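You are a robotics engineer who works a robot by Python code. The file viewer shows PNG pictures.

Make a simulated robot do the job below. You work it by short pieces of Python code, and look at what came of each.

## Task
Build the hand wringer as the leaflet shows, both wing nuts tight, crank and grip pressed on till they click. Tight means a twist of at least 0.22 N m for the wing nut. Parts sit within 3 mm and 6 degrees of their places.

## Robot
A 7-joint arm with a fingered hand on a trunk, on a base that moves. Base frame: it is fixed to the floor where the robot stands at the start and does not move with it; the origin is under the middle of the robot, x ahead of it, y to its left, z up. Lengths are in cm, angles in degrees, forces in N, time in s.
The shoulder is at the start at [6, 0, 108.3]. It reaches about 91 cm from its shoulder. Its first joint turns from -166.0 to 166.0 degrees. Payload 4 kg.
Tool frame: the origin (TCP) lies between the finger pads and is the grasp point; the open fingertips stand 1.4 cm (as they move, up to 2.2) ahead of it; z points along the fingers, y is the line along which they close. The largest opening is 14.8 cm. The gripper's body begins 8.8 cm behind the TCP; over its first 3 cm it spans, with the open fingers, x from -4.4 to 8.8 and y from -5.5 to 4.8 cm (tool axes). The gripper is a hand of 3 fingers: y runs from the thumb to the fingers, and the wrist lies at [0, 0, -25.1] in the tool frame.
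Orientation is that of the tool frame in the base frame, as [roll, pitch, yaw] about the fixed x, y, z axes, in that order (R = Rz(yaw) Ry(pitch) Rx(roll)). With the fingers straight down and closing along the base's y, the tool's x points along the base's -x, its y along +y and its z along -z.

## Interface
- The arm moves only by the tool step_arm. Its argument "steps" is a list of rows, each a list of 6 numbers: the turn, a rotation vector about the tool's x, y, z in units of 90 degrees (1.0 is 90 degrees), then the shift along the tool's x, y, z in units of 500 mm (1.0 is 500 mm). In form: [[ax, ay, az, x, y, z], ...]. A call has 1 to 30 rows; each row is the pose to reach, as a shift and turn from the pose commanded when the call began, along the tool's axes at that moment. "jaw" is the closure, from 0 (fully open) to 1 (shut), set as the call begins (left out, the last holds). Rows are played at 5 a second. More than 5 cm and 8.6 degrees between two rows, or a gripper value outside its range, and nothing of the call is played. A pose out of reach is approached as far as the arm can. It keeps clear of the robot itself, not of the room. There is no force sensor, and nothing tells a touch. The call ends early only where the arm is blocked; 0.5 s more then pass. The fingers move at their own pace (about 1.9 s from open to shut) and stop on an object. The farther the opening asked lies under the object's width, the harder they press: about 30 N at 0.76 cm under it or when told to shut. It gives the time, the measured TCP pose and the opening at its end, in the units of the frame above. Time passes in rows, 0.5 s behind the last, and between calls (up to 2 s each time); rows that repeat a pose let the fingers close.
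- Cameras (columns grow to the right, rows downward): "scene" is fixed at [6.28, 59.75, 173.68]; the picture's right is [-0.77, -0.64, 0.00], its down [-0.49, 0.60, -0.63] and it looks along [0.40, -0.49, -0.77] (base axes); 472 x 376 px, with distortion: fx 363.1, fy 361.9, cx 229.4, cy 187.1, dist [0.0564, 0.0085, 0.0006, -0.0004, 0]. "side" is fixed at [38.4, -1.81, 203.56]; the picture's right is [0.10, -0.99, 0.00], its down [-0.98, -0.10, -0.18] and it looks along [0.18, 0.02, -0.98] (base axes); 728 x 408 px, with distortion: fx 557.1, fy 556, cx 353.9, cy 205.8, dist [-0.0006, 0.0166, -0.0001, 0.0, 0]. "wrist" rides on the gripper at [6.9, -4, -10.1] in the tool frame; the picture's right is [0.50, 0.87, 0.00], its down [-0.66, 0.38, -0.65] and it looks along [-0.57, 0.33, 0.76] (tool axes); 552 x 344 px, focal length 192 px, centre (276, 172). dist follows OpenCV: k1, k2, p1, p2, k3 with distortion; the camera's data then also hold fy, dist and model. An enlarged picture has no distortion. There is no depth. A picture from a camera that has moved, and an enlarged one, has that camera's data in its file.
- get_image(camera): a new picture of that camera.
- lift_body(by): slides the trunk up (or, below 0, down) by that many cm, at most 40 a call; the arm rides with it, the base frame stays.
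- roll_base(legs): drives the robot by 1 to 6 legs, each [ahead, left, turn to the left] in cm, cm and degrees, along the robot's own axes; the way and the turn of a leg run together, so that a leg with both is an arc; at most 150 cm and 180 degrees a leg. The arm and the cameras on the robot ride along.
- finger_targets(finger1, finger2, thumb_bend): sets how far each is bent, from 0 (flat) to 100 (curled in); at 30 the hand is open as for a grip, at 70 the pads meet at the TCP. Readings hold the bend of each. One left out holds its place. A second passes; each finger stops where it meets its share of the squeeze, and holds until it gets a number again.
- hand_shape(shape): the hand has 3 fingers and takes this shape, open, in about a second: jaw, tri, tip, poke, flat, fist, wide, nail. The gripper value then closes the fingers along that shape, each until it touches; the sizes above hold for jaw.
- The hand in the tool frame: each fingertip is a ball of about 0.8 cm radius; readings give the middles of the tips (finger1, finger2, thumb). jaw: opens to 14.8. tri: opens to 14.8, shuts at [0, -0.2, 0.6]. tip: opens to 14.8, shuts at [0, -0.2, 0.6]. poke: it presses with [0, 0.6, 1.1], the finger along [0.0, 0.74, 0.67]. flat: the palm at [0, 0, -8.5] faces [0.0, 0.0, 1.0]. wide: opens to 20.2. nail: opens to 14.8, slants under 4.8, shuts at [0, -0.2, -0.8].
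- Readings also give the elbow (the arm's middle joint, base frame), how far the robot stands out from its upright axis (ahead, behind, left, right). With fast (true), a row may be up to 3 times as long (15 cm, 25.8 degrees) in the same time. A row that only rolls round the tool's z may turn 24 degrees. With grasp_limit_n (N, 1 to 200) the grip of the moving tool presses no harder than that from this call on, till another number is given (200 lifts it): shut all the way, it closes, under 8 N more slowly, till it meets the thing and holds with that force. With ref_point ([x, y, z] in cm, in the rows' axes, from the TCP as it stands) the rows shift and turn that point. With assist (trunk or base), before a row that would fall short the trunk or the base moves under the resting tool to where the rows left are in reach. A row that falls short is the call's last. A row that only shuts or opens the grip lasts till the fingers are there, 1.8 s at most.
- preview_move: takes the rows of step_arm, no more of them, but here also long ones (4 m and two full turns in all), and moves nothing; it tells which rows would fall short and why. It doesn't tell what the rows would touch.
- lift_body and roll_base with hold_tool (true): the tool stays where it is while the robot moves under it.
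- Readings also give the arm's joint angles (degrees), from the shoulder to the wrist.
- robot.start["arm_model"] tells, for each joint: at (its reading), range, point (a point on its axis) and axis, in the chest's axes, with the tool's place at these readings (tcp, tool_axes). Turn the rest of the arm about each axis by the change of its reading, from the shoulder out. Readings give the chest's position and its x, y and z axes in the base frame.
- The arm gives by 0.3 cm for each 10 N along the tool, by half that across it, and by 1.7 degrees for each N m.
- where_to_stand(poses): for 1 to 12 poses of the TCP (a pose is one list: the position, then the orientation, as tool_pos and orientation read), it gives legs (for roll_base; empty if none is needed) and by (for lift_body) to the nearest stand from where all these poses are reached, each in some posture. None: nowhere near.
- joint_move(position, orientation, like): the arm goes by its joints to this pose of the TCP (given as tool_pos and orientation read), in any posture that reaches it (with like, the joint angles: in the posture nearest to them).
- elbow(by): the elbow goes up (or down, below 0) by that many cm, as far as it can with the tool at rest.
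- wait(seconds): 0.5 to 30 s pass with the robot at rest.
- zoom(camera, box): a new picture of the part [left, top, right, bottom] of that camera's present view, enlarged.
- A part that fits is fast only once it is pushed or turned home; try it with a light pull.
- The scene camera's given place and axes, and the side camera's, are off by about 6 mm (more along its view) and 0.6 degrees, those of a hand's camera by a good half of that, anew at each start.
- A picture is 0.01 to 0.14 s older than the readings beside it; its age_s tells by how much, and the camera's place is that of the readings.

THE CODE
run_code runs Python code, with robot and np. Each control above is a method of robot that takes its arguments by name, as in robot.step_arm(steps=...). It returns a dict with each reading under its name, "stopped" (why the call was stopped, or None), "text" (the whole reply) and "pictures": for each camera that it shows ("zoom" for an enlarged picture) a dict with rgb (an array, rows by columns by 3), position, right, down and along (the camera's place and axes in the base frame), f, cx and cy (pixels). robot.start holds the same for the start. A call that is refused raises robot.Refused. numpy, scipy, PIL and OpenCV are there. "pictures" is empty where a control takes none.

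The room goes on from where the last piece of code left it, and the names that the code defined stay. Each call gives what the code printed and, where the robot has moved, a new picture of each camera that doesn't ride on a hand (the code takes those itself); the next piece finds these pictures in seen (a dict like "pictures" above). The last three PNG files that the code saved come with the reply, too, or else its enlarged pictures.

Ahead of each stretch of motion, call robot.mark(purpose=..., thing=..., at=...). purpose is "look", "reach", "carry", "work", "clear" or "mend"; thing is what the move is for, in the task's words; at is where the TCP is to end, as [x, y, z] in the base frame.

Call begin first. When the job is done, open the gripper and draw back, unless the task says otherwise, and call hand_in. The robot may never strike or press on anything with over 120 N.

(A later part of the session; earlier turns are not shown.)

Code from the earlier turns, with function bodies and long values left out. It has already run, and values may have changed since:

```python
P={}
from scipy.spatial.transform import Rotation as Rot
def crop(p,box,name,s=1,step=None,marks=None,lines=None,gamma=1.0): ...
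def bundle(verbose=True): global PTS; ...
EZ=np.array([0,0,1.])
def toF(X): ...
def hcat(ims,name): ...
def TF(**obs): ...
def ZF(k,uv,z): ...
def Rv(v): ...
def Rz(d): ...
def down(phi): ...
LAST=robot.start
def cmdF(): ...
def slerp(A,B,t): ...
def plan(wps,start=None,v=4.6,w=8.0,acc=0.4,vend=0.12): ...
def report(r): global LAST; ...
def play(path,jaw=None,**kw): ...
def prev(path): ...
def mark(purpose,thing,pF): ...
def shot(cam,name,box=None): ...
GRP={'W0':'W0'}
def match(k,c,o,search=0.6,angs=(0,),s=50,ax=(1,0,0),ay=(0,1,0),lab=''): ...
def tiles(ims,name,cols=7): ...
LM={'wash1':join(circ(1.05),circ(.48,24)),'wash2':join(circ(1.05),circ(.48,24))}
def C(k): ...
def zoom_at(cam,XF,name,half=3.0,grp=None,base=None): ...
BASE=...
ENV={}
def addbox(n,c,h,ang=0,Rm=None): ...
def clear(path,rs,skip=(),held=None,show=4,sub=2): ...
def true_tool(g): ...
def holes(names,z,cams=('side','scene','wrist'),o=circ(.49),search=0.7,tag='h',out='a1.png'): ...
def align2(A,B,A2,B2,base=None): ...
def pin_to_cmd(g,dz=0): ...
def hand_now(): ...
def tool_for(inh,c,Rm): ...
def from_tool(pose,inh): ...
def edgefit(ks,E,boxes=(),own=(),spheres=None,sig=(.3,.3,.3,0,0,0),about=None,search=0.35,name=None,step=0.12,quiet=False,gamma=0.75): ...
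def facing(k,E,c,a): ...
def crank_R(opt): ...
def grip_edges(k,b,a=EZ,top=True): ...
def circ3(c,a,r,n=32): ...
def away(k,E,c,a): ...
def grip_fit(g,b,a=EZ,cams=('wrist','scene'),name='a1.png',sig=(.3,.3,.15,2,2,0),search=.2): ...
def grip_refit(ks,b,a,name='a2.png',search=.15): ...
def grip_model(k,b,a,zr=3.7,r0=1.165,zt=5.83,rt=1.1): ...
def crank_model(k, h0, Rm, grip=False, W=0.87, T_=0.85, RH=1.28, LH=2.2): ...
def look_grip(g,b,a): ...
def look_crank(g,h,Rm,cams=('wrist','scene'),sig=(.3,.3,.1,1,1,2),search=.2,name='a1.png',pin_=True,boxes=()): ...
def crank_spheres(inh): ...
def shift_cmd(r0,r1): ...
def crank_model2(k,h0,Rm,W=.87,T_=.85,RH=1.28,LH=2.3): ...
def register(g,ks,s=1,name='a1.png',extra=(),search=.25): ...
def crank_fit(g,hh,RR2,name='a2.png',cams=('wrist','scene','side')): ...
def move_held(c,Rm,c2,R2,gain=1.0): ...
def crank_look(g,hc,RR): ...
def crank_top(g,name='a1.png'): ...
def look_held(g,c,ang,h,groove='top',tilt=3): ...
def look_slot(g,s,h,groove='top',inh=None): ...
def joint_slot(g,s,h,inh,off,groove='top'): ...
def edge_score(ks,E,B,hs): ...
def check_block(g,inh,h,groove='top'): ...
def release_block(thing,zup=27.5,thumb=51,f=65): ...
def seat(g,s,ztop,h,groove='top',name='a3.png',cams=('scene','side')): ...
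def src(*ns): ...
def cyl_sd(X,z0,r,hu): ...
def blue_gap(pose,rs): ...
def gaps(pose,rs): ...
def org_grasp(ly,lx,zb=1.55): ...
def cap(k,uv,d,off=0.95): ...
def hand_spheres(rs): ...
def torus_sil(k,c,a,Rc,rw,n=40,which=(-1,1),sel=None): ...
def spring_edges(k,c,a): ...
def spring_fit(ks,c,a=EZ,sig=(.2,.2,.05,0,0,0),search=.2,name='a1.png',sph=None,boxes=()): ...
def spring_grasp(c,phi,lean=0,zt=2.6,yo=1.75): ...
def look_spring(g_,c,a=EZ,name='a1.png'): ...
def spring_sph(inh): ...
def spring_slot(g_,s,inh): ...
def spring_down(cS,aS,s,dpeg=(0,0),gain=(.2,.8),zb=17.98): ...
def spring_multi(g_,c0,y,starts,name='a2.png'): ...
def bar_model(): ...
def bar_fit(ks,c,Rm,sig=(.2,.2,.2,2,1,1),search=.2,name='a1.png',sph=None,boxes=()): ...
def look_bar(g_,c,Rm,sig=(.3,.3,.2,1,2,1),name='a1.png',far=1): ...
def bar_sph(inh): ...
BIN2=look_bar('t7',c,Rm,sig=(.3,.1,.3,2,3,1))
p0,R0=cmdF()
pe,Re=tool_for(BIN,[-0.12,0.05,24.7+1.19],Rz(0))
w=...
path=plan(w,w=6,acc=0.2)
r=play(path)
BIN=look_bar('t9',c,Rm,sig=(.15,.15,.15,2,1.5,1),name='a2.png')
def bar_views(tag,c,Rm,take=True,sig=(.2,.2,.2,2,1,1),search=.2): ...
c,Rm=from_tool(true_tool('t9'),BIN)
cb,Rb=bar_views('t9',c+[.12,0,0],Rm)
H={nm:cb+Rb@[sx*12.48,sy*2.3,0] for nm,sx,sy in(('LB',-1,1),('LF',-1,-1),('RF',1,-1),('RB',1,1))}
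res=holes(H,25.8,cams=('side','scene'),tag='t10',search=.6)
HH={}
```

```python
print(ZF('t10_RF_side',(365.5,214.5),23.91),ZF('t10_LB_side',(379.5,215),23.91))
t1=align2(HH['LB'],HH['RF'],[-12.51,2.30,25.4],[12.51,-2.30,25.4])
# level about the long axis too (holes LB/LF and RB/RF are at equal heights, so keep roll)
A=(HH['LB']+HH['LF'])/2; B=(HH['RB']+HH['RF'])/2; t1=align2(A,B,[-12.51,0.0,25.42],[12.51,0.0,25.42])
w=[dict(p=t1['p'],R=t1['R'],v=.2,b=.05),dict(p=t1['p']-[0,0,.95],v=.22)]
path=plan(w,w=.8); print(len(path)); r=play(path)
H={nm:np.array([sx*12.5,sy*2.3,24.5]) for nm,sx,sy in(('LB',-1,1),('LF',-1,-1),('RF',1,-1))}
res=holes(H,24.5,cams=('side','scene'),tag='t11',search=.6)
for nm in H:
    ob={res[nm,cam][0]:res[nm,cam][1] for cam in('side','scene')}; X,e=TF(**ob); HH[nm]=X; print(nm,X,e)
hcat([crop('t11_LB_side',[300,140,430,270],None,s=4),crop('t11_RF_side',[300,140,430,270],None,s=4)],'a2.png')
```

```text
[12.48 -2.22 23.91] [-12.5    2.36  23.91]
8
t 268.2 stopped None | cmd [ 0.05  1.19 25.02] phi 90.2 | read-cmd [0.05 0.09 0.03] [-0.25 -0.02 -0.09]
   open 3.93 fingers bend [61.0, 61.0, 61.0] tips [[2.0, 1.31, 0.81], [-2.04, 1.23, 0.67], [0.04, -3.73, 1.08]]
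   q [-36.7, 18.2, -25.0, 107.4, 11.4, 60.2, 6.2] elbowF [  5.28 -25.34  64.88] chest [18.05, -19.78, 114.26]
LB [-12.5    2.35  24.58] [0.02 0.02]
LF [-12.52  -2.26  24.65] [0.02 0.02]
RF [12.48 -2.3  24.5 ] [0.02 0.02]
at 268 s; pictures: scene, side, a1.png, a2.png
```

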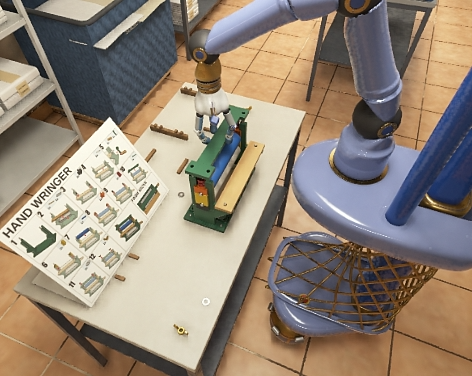

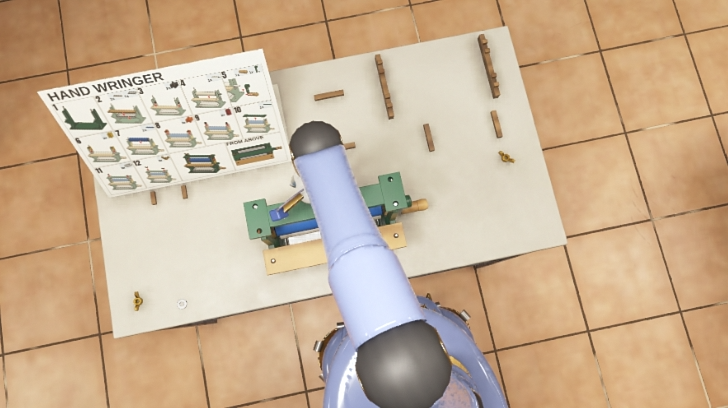

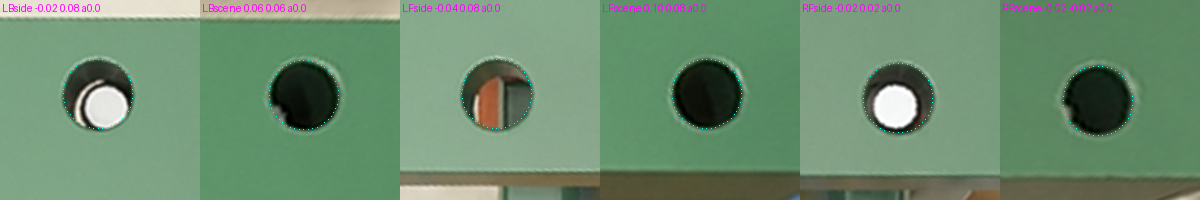

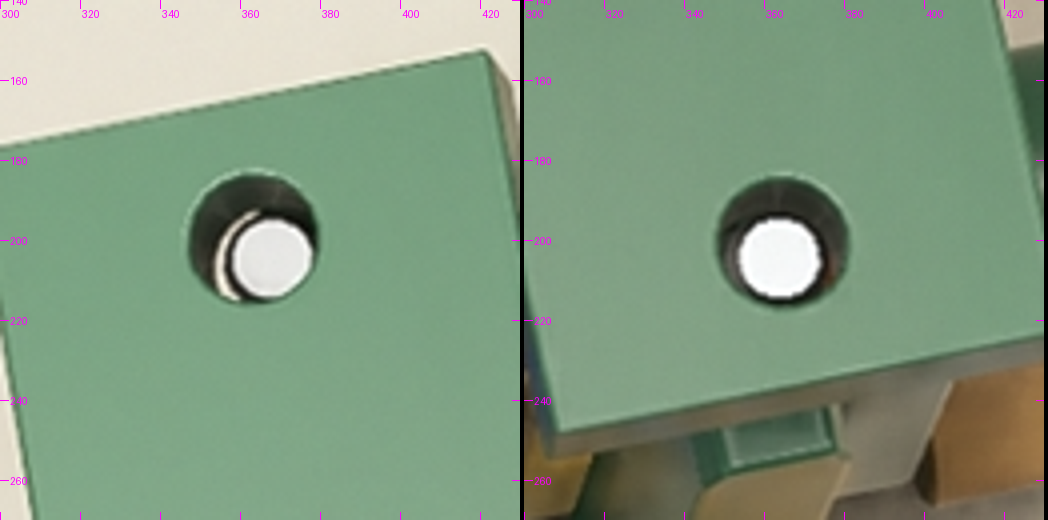

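```python
p0,R0=cmdF(); r=play(plan([dict(p=p0-[0,0,2.4],v=.45)]))
H={nm:np.array([sx*12.5,sy*2.3,22.25]) for nm,sx,sy in(('LF',-1,-1),('RB',1,1))}
res=holes(H,22.25,cams=('side','scene'),tag='t12',search=.6)
for nm in H:
    ob={res[nm,cam][0]:res[nm,cam][1] for cam in('side','scene')}; X,e=TF(**ob); HH[nm]=X; print(nm,X,e)
cb,Rb=bar_views('t12',np.array([0,0,22.25]),np.eye(3))
hcat([crop('t12-1scene',[120,60,360,300],None,s=2.7),crop('t121scene',[140,80,380,320],None,s=2.7)],'a2.png')
```

```text
t 269.8 stopped None | cmd [ 0.05  1.19 22.62] phi 90.2 | read-cmd [ 0.06  0.06 -0.04] [-0.25 -0.02 -0.09]
   open 3.93 fingers bend [61.0, 61.0, 61.0] tips [[2.0, 1.31, 0.81], [-2.04, 1.23, 0.67], [0.04, -3.73, 1.08]]
   q [-36.1, 20.1, -24.3, 109.4, 12.6, 56.5, 5.1] elbowF [  4.61 -24.46  64.42] chest [18.05, -19.79, 114.27]
LF [-12.5   -2.34  22.23] [0.01 0.01]
RB [12.51  2.24 22.05] [0. 0.]
fit [ 0.   -0.    0.    0.02 -0.   -0.02] sd [0.01 0.01 0.02 0.38 0.08 0.04] n 1161
bar [-0.01 -0.07 22.14] rotvec [-0.25  0.11 -0.12]
at 270 s; pictures: scene, side, a1.png, a2.png
```

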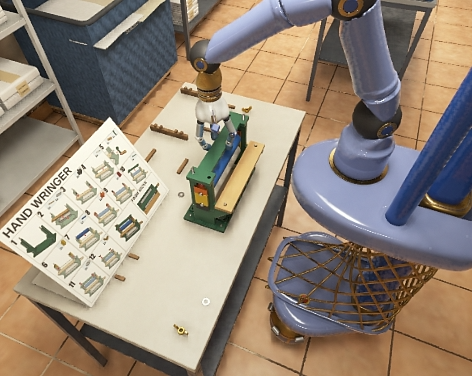

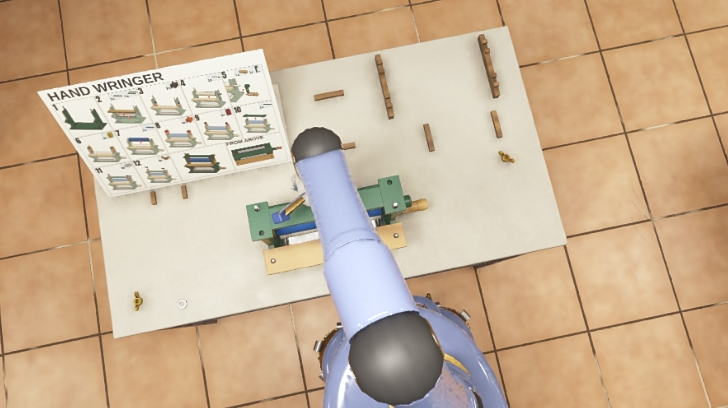

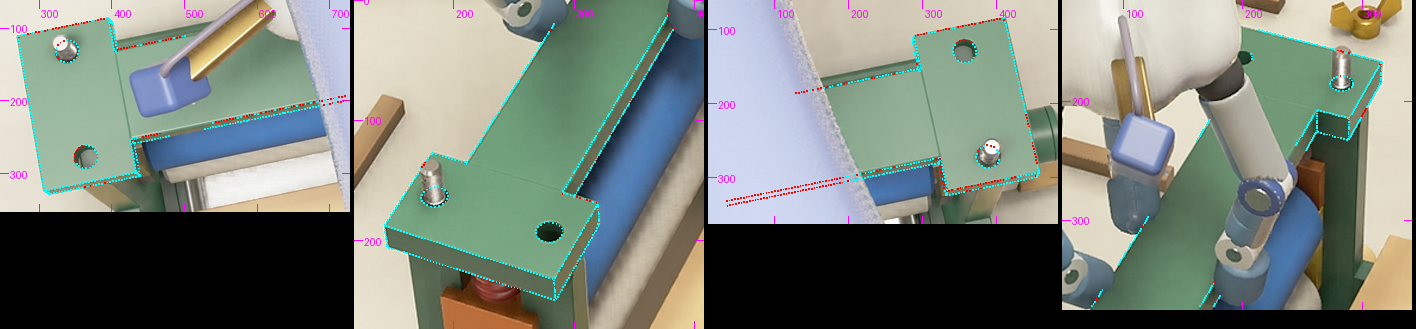

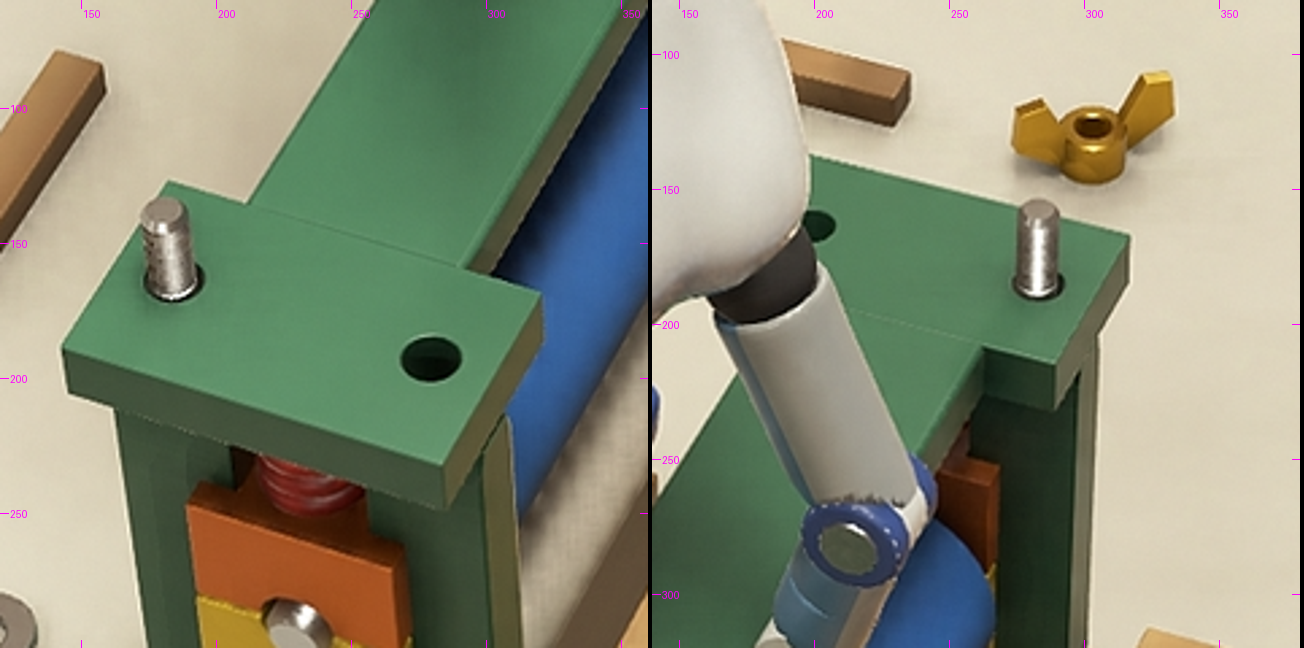

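```python
addbox('barW',[0,-.03,21.6],[10.6,1.95,.6]); addbox('barL',[-12.48,-.03,21.6],[1.95,3.38,.6]); addbox('barR',[12.48,-.03,21.6],[1.95,3.38,.6])
p0,R0=cmdF(); mark('clear','top bar',p0+[0,0,5])
r=robot.hand_shape(shape='nail'); report(r); print(r['text'])
cb,Rb=bar_views('t13',np.array([0,0,22.15]),np.eye(3))
WS={}; ims=[]
for n in('wash1','wash2'):
    c=toF(PTS[n]); ob={}
    for cam in('side','scene'):
        k=n+cam; zoom_at(cam,c,k,half=2.5,base=BASE[cam]); m=match(k,c,LM[n],search=.5,lab=k); ims.append(m['im']); ob[k]=m['uv']
    X,e=TF(**ob); WS[n]=X; print(n,X,e)
tiles(ims,'a2.png')
```

```text
t 270.7 stopped None | cmd [ 0.05  1.19 22.62] phi 90.2 | read-cmd [ 0.12  0.08 -0.05] [0.15 0.28 0.  ]
   open 13.84 nail bend [30.0, 31.0, 33.0] tips [[7.05, 3.97, 0.66], [-6.97, 4.01, 0.68], [-0.02, -7.95, 0.66]]
   q [-36.0, 19.8, -24.3, 109.8, 12.6, 55.8, 5.0] elbowF [  4.67 -24.84  64.66] chest [18.04, -19.79, 114.27]
clock: 270.7
tool_pos: [57.1, 5.03, 102.84]
orientation: [-176.4, -1.8, 107.7]
opening: 13.84
shape: nail
bend: [30.0, 31.0, 33.0]
fingertips: [[7.05, 3.97, 0.66], [-6.97, 4.01, 0.68], [-0.02, -7.95, 0.66]]
joint angles: [-36.0, 19.8, -24.3, 109.8, 12.6, 55.8, 5.0]
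elbow: [33.58, -7.17, 144.93]
trunk travel left (down, up): [-57.8, 1.2]
robot x, y, heading: [18.11, -19.63, 17.5]
stands out: [50.9, 33.6, 32.8, 29.2]
chest position: [18.04, -19.79, 114.27]
chest axes: [[0.9543, 0.299, -0.0001], [-0.299, 0.9543, -0.0002], [0.0001, 0.0002, 1.0]]
fit [ 0.   -0.    0.    0.04 -0.01 -0.02] sd [0.01 0.01 0.02 0.37 0.08 0.04] n 1303
bar [-0.02  0.05 22.05] rotvec [ 0.26 -0.19 -0.14]
wash1 [-5.67 11.85  0.27] [0.02 0.02]
wash2 [-35.24 -10.62   0.2 ] [0.03 0.03]
at 271 s; pictures: scene, side, a1.png, a2.png
```

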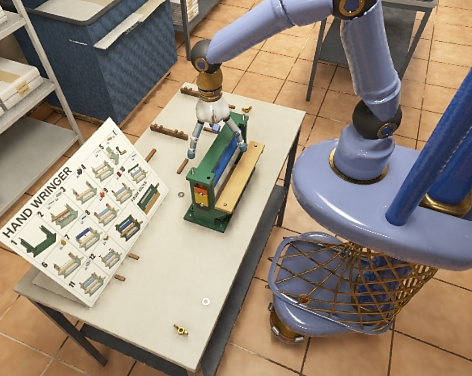

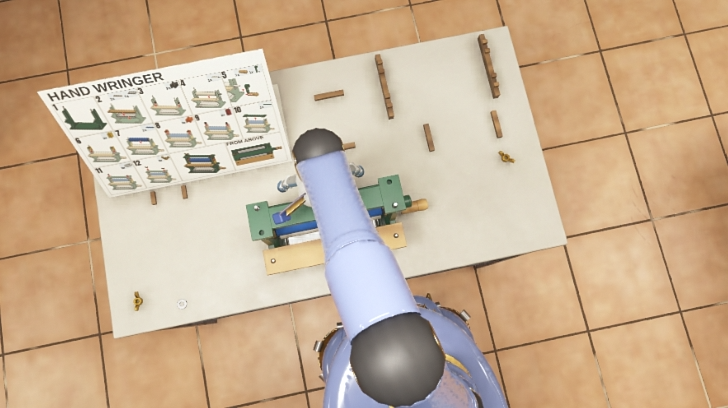

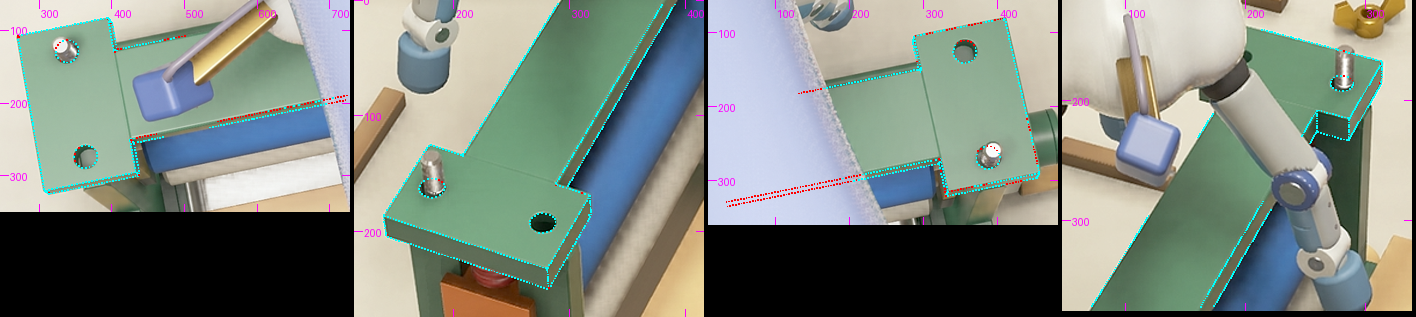

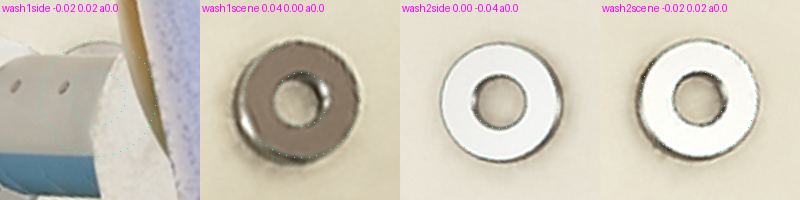

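```python
p0,R0=cmdF(); jn=1-3.2/14.8
r=play(plan([dict(p=p0+[0,0,3],b=1),dict(p=p0+[-1,-1,5.5])],vend=.4),jaw=jn,grasp_limit_n=5)
p0,R0=cmdF(); Rg=down(100); cW=WS['wash2'].copy(); pre=np.array([cW[0]-.12,cW[1],4.0])
w=[dict(p=[-17,-6.5,28.5],b=7),dict(p=pre+[1.5,0,8],R=Rg,b=4),dict(p=pre,v=2.5)]
path=plan(w); clear(path,2.6,show=4); prev(path)
mark('reach','left washer',[cW[0],cW[1],.8]); r=play(path)
shot('wrist','w1'); GRP['w1']='w1'; pin_to_cmd('w1'); zoom_at('wrist',cW+[0,0,1.5],'w1z',half=4,grp='w1',base=P['w1'])
zoom_at('scene',cW+[0,0,3],'w1c',half=4,base=BASE['scene'])
m=match('w1z',cW,LM['wash2'],search=.5); print(m['c'],m['score'])
crop('w1z',[0,0,552,344],'a1.png',s=2,marks=[m['uv']]); crop('w1c',[90,40,390,340],'a2.png',s=2.6)
```

```text
t 272.0 stopped None | cmd [-0.95  0.19 28.12] phi 90.2 | read-cmd [ 0.05 -0.04 -0.09] [0.25 0.18 0.1 ]
   open 10.17 nail bend [45.0, 46.0, 40.0] tips [[4.74, 2.71, 0.56], [-4.63, 2.56, 0.6], [0.03, -5.99, 0.59]]
   q [-38.5, 14.1, -24.3, 106.6, 9.1, 63.9, 10.0] elbowF [  6.17 -27.71  65.94] chest [18.05, -19.79, 114.26]
clear: [('table', (2.58, 'f1', 13)), ('barL', (3.41, 'f2', 4)), ('barW', (4.38, 'f2', 0)), ('nutA', (4.47, 'f1', 13))] | max wrist dist 54.7
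14 rows; every row is in reach
fingertips at the last pose, as now bent (base frame): [[35.3, 39.3, 84.0], [38.3, 33.2, 84.1], [30.6, 32.9, 83.6]]
t 275.8 stopped None | cmd [-35.36 -10.62   4.  ] phi 100.0 | read-cmd [ 0.05  0.13 -0.24] [ 0.07 -0.39 -0.03]
   open 3.2 nail bend [66.0, 66.0, 55.0] tips [[2.08, 1.21, -0.79], [-2.12, 1.15, -0.83], [-0.02, -2.38, -0.85]]
   q [-67.4, 56.1, -10.6, 81.2, 12.5, 44.2, 42.2] elbowF [-15.11 -25.04  49.57] chest [18.03, -19.77, 114.28]
[-35.26 -10.64   0.2 ] 2.4902287
at 276 s; pictures: scene, side, a1.png, a2.png
```

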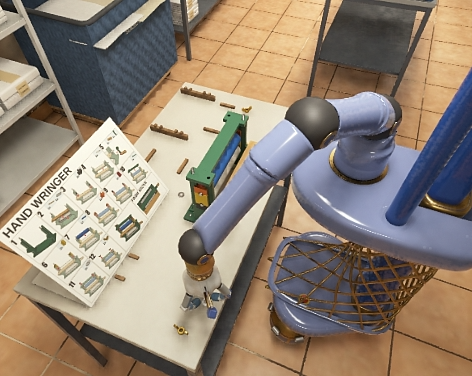

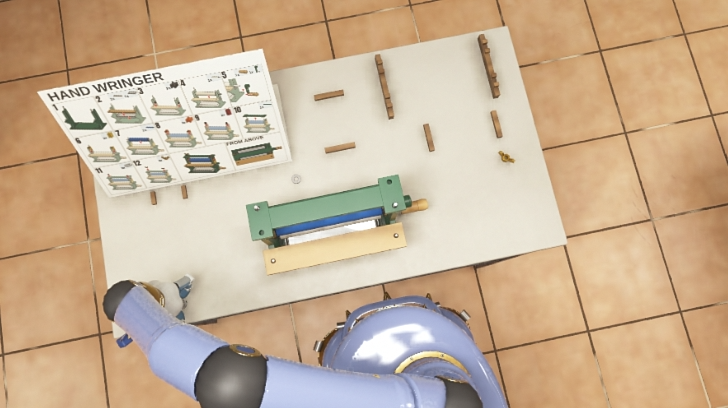

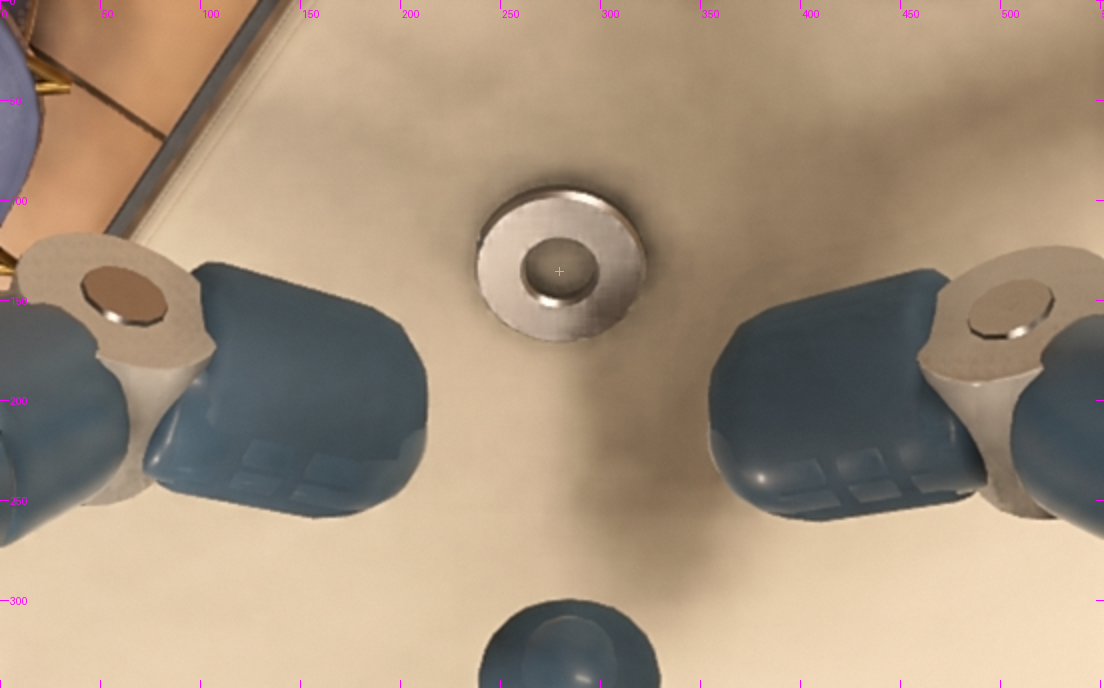

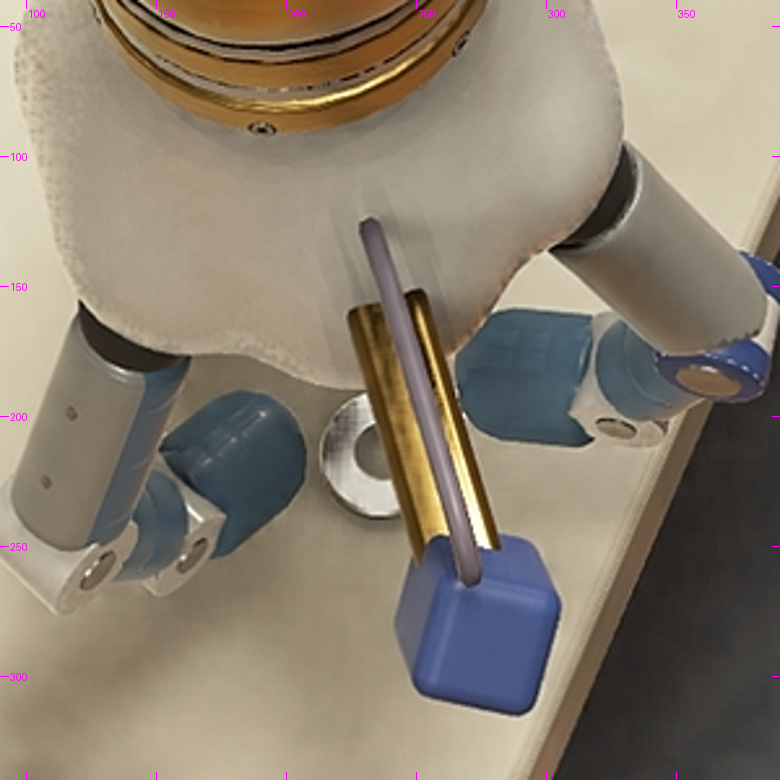

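```python
c=m['c']; g=np.array([c[0],c[1],-0.35])
r=play(plan([dict(p=g+[0,0,1.0],v=1.4,b=.3),dict(p=g,v=.45)]))
shot('wrist','w2'); GRP['w2']='w2'; pin_to_cmd('w2'); zoom_at('wrist',c+[0,0,.3],'w2z',half=3.5,grp='w2',base=P['w2'])
m2=match('w2z',c,LM['wash2'],search=.5); print(m2['c'],m2['score'])
crop('w2z',[0,0,552,344],'a1.png',s=2,marks=[m2['uv']])
zoom_at('scene',c+[0,0,.5],'w2c',half=3,base=BASE['scene']); crop('w2c',[120,70,360,310],'a2.png',s=3)
```

```text
t 277.0 stopped None | cmd [-35.26 -10.64  -0.35] phi 100.0 | read-cmd [ 0.09  0.14 -0.11] [ 0.05 -0.3  -0.03]
   open 3.22 nail bend [66.0, 66.0, 55.0] tips [[2.08, 1.21, -0.79], [-2.12, 1.15, -0.83], [-0.02, -2.38, -0.85]]
   q [-66.8, 61.0, -9.7, 80.0, 12.9, 40.5, 41.9] elbowF [-16.25 -24.5   47.13] chest [18.02, -19.79, 114.28]
[-35.44 -10.74   0.2 ] 2.4627442
at 277 s; pictures: scene, side, a1.png, a2.png
```

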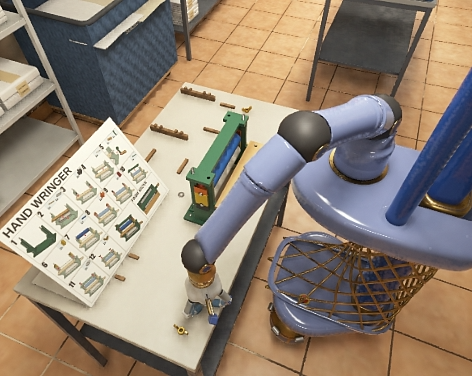

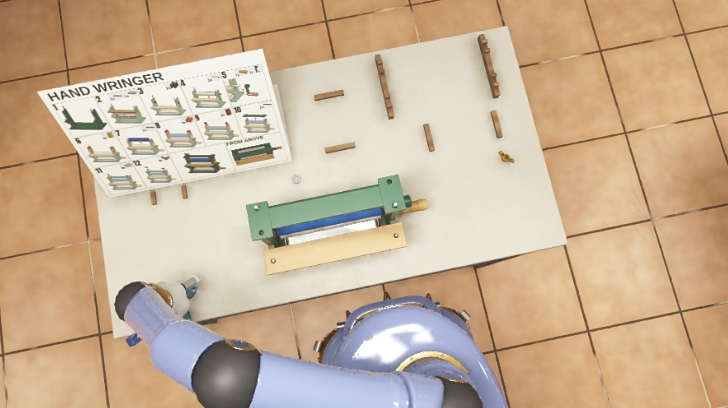

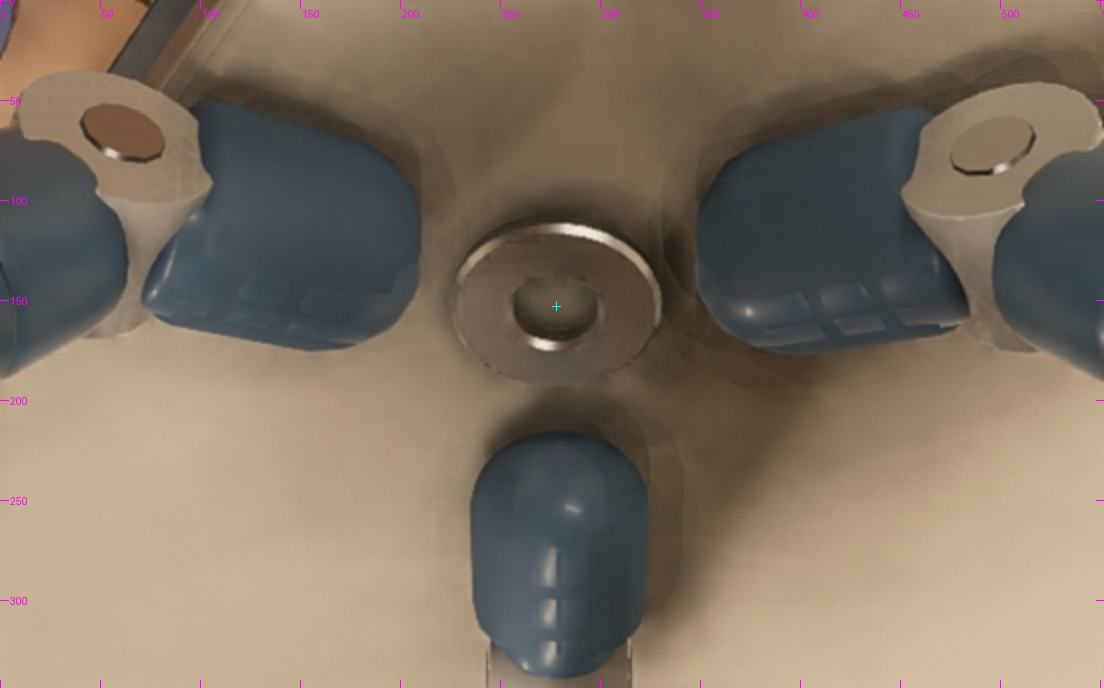

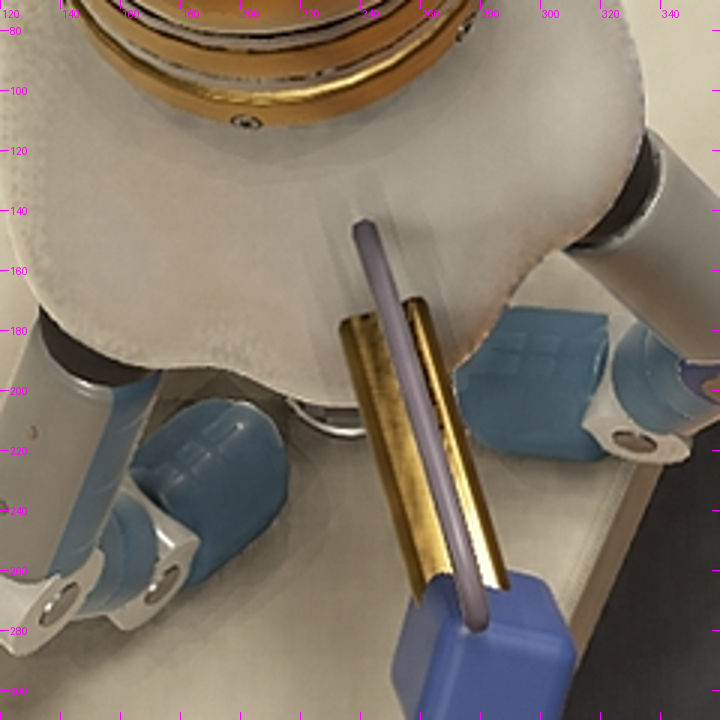

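```python
r=play([cmdF()],jaw=1.0,grasp_limit_n=5)
shot('wrist','w3'); GRP['w3']='w3'; pin_to_cmd('w3'); zoom_at('wrist',c+[0,0,.3],'w3z',half=2.5,grp='w3',base=P['w3'])
crop('w3z',[0,0,552,344],'a1.png',s=2)
```

```text
t 277.7 stopped None | cmd [-35.26 -10.64  -0.35] phi 100.0 | read-cmd [ 0.08  0.13 -0.15] [ 0.05 -0.3  -0.03]
   open 2.09 nail bend [71.0, 71.0, 58.0] tips [[1.52, 0.79, -0.88], [-1.56, 0.72, -0.87], [0.1, -1.79, -0.9]]
   q [-66.8, 61.0, -9.7, 80.0, 13.0, 40.4, 41.9] elbowF [-16.37 -24.48  46.95] chest [18.02, -19.81, 114.28]
at 278 s; pictures: scene, side, a1.png
```

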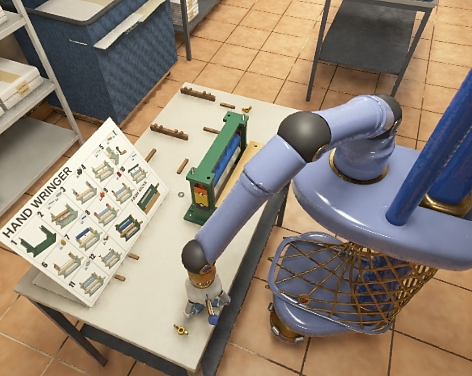

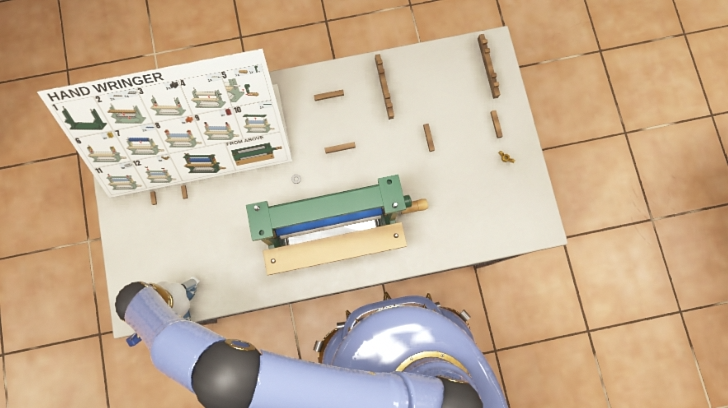

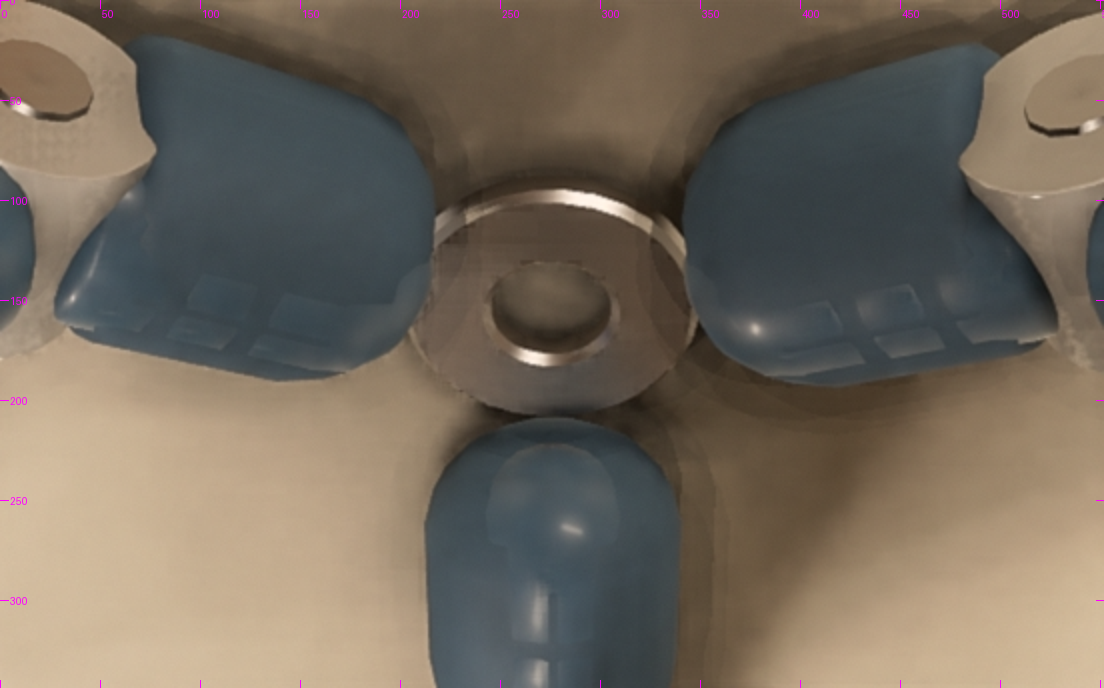

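```python
p0,R0=cmdF(); pL=np.array([-12.49,2.32,24.0]); mark('carry','left washer',pL)
r=play([(p0,R0)]*1+[(p0+[0,0,z],R0) for z in(.4,1.2,2.0,2.6)])
def washer_edges(c,a): return circ3(c,a,1.05,36)+circ3(c,a,.48,24)
def look_washer(g_,c,a=EZ,name='a1.png',sig=(.2,.2,.2,4,4,0),search=.2):
    shot('wrist',g_); GRP[g_]=g_; pin_to_cmd(g_); zoom_at('wrist',c,g_+'z',half=2.2,grp=g_,base=P[g_]); c=np.array(c,float); a=np.array(a,float); t,Rt=true_tool(g_)
    tips=np.array(LAST['fingertips']); sph=np.c_[t+tips@Rt.T,[.8]*3]
    for rep in range(3):
        x=edgefit([g_+'z'],washer_edges(c,a),spheres=sph,sig=sig,about=c,search=[search,.1,.05][rep],step=.06,name=name if rep==2 else None,quiet=rep<2); c=c+x[:3]; a=Rv(np.radians(x[3:]))@a
    inh=(Rt.T@(c-t),Rt.T@a); print('washer',c,'tilt',a[:2]*57.3,'in hand',inh); return inh
p,Rm=cmdF(); WIN=look_washer('w4',p+Rm@[0,0,-.45]); crop('w4z',[0,0,552,344],'a2.png',s=2)
```

```text
t 279.1 stopped None | cmd [-35.26 -10.64   2.25] phi 100.0 | read-cmd [0.15 0.09 0.01] [ 0.15 -0.28 -0.03]
   open 1.66 nail bend [71.0, 72.0, 58.0] tips [[1.39, 0.81, -0.92], [-1.38, 0.73, -0.87], [0.02, -1.68, -0.78]]
   q [-67.1, 57.7, -10.1, 81.4, 12.5, 42.2, 42.0] elbowF [-15.53 -25.04  48.75] chest [18.02, -19.79, 114.28]
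fit [ 0.    0.   -0.01  0.23  0.1   0.  ] sd [0.09 0.08 0.14 2.49 2.21 0.  ] n 77
washer [-35.19 -10.67   2.7 ] tilt [ 0.69 -1.13] in hand (array([-0.07, -0.04, -0.45]), array([-0.01, -0.02, -1.  ]))
at 279 s; pictures: scene, side, a1.png, a2.png
```

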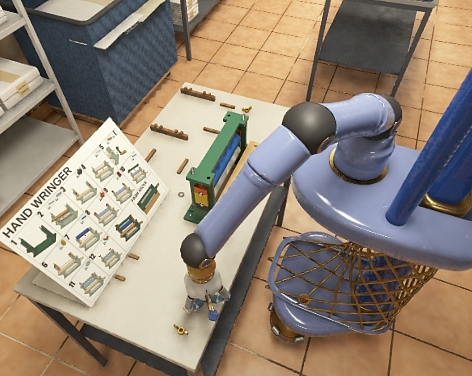

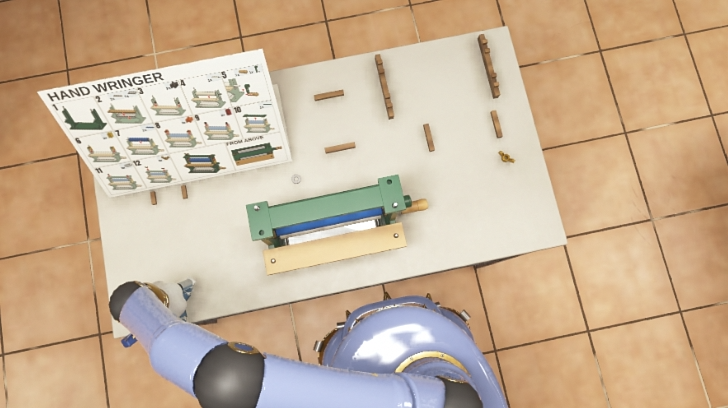

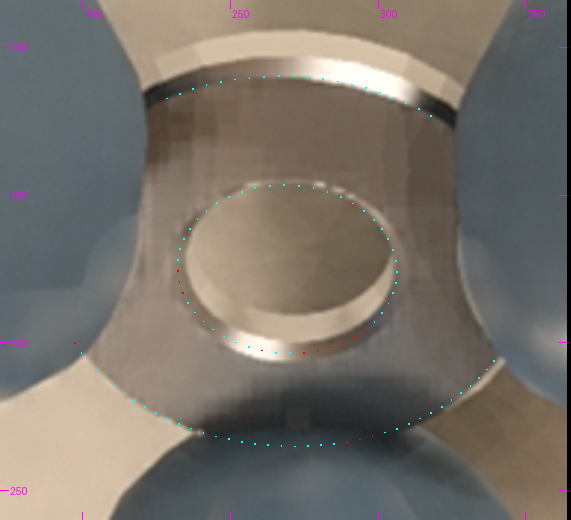

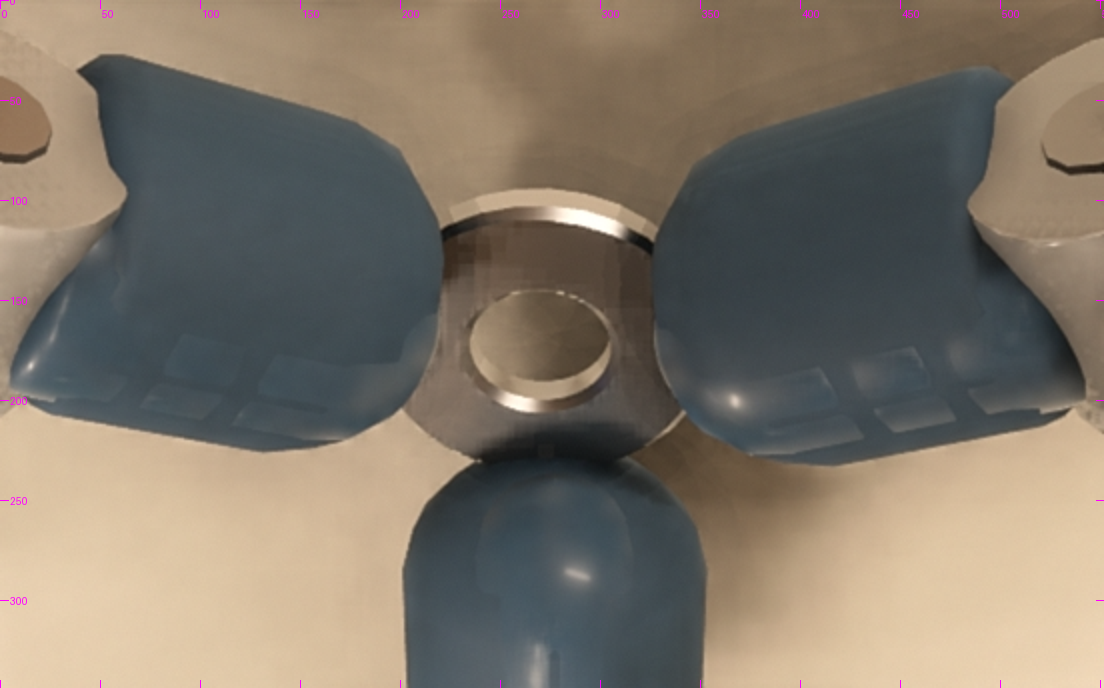

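```python
print(toF(C('w1c')['position']))
sc=toF(C('w1c')['position']); azL=np.degrees(np.arctan2(sc[1]-2.32,sc[0]+12.49))%360; print(azL)
p0,R0=cmdF(); Re=down(azL); pe=np.array([-12.49-.12,2.32,24.65])-Re@WIN[0]
w=[dict(p=p0+[0,0,3],v=2,b=2),dict(p=[-27,-4,23],R=slerp(R0,Re,.6),b=6),dict(p=pe+[-2,-1,3],R=Re,b=2),dict(p=pe+[0,0,1.2],v=2,b=.6),dict(p=pe,v=.8)]
path=plan(w,acc=.3); clear(path[:-2],3.0,show=4); prev(path); r=play(path)
```

```text
[-67.27 -30.81  93.41]
211.16867323994984
clear: [('studL', (1.18, 'th', 15)), ('table', (2.12, 'f1', 0)), ('barL', (2.47, 'f1', 16)), ('barW', (2.8, 'th', 16))] | max wrist dist 54.6
19 rows; every row is in reach
fingertips at the last pose, as now bent (base frame): [[52.7, 16.9, 105.3], [54.6, 18.9, 105.2], [55.5, 16.3, 105.2]]
t 283.4 stopped None | cmd [-12.61   2.24  24.2 ] phi -148.8 | read-cmd [ 0.17 -0.07  0.04] [ 0.21 -0.34 -0.2 ]
   open 1.6 nail bend [71.0, 72.0, 58.0] tips [[1.29, 0.75, -0.8], [-1.38, 0.73, -0.87], [0.02, -1.68, -0.78]]
   q [-24.7, 24.7, 9.7, 97.1, -5.1, 58.7, -85.0] elbowF [  4.06 -22.18  62.89] chest [18.02, -19.8, 114.24]
at 283 s; pictures: scene, side
```

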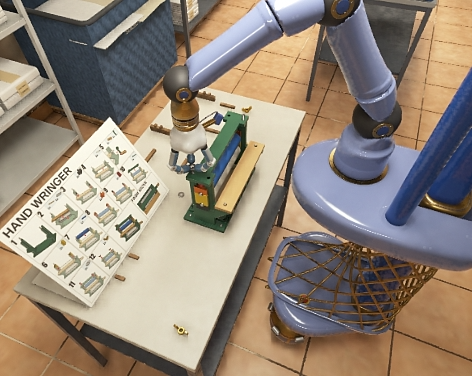

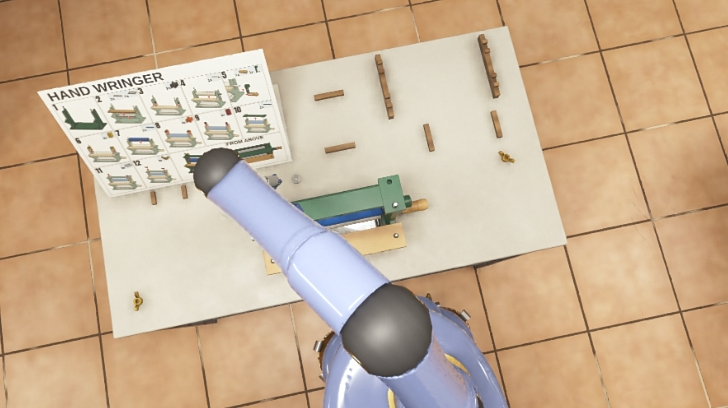

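```python
p,Rm=cmdF(); WIN=look_washer('w5',p+Rm@WIN[0],Rm@WIN[1],sig=(.1,.1,.1,3,3,0),search=.12)
zoom_at('wrist',[-12.49,2.32,23.4],'w5y',half=3,grp='w5',base=P['w5']); zoom_at('scene',[-12.49,2.32,24],'w5c',half=3,base=BASE['scene'])
crop('w5y',[100,0,452,344],'a2.png',s=2.5); crop('w5c',[160,110,310,260],'a3.png',s=5)
```

```text
fit [ 0.   -0.    0.    0.53  0.17 -0.  ] sd [0.06 0.04 0.08 2.3  1.96 0.  ] n 69
washer [-12.57   2.28  24.62] tilt [ 2.31 -0.73] in hand (array([-0.01, -0.05, -0.42]), array([ 0.03, -0.03, -1.  ]))
at 283 s; pictures: a1.png, a2.png, a3.png
```

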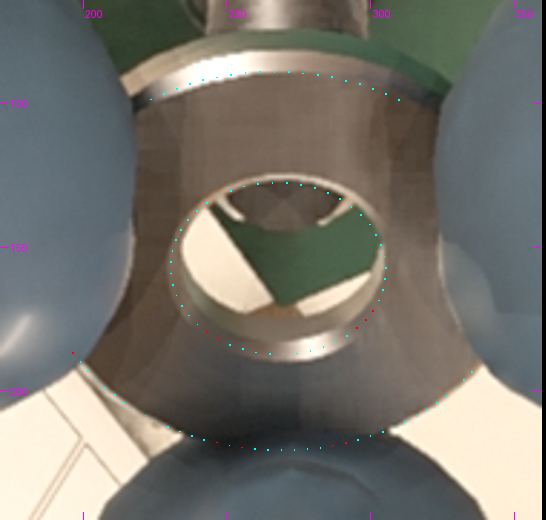

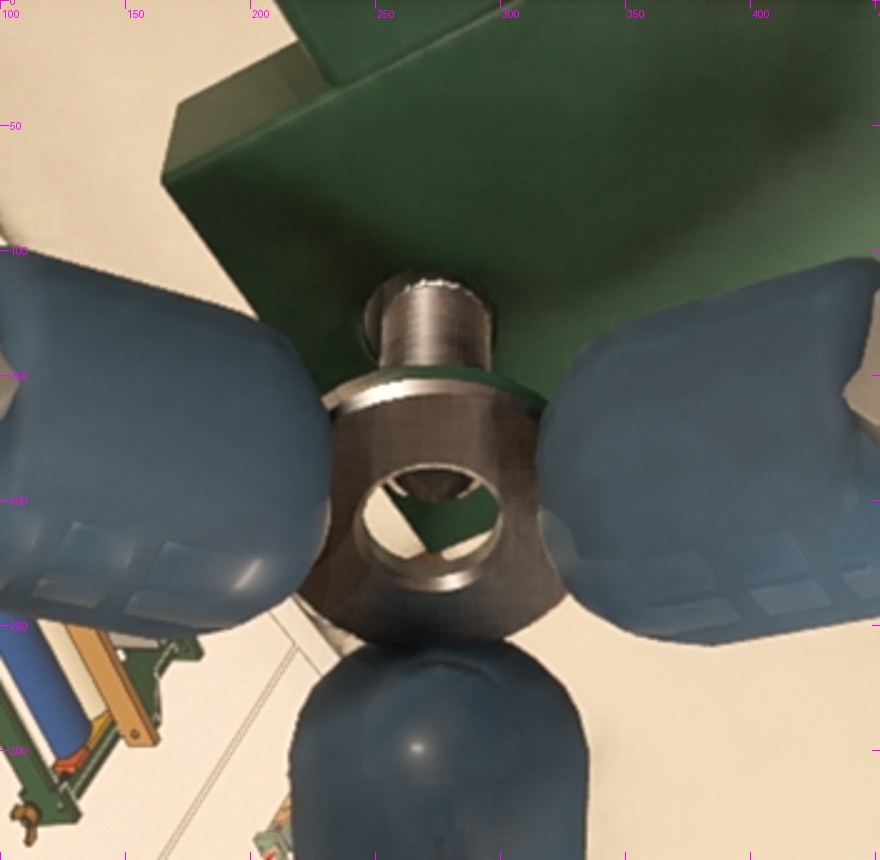

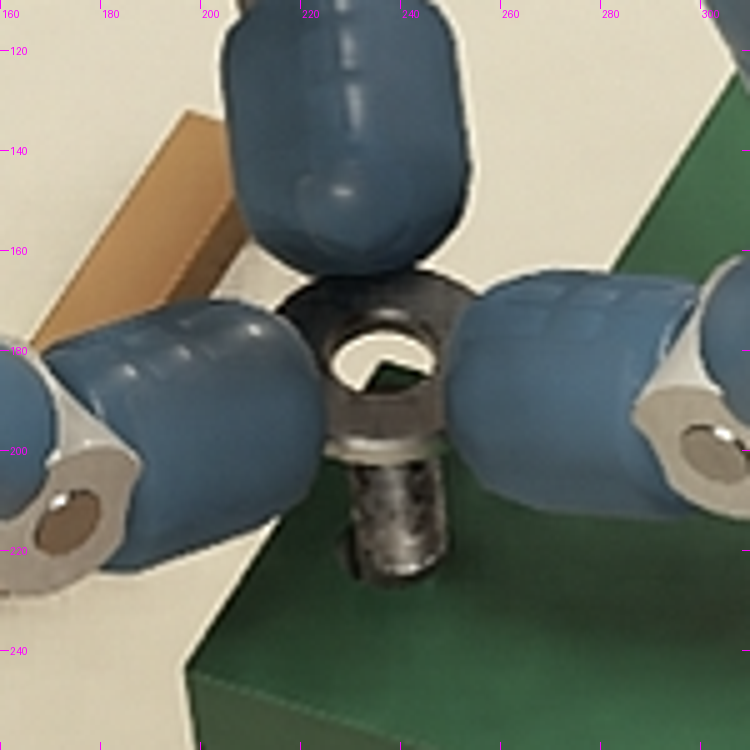

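```python
def lateral(k,uvA,uvB,near):
    """sideways offset (cm, + to the picture's right) of B from A, for things near the vertical line through near"""
    o=toF(C(k)['position']); out=[]
    for uv in(uvA,uvB):
        X=ZF(k,uv,near[2]); out.append(np.arctan2(X[1]-o[1],X[0]-o[0]))
    d=np.hypot(near[0]-o[0],near[1]-o[1]); az=np.arctan2(near[1]-o[1],near[0]-o[0]); da=(out[0]-out[1]+np.pi)%(2*np.pi)-np.pi
    return np.array([np.sin(az),-np.cos(az)]),da*d
def centre_by(obs,near):
    L=[lateral(k,a,b,near) for k,a,b in obs]; print([round(l[1],3) for l in L]); return np.linalg.lstsq(np.array([l[0] for l in L]),np.array([l[1] for l in L]),rcond=None)[0]
d=centre_by([('w5y',(272.7,210),(274.2,160)),('w5c',(236.5,183),(239.5,210))],[-12.49,2.32,24.3]); print(d)
p0,R0=cmdF(); p1=p0+[d[0],d[1],0]
r=play(plan([dict(p=p1-[0,0,.2],v=.25,b=.05),dict(p=p1-[0,0,.9],v=.3,b=.05),dict(p=p1-[0,0,2.3],v=.6)]))
p,Rm=cmdF(); W2=look_washer('w6',p+Rm@WIN[0],Rm@WIN[1],sig=(.1,.1,.1,3,3,0),search=.12)
zoom_at('scene',[-12.49,2.32,22.8],'w6c',half=3,base=BASE['scene']); hcat([crop('w6z',[130,0,420,344],None,s=2),crop('w6c',[160,110,310,260],None,s=4.6)],'a2.png')
```

```text
[np.float64(-0.011), np.float64(-0.013)]
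[-0.02  0.  ]
t 285.0 stopped None | cmd [-12.63   2.24  21.9 ] phi -148.8 | read-cmd [ 0.06 -0.04 -0.01] [ 0.21 -0.34 -0.2 ]
   open 1.65 nail bend [71.0, 72.0, 58.0] tips [[1.39, 0.77, -0.96], [-1.38, 0.73, -0.87], [0.02, -1.68, -0.78]]
   q [-24.8, 26.5, 9.6, 98.6, -5.6, 55.4, -84.7] elbowF [  4.01 -21.21  62.47] chest [18.14, -19.91, 114.23]
fit [-0.    0.    0.   -0.05 -0.12 -0.  ] sd [0.06 0.04 0.08 2.25 1.94 0.  ] n 78
washer [-12.61   2.26  22.33] tilt [ 2.34 -0.74] in hand (array([-0.  , -0.03, -0.43]), array([ 0.03, -0.03, -1.  ]))
at 285 s; pictures: scene, side, a1.png, a2.png
```

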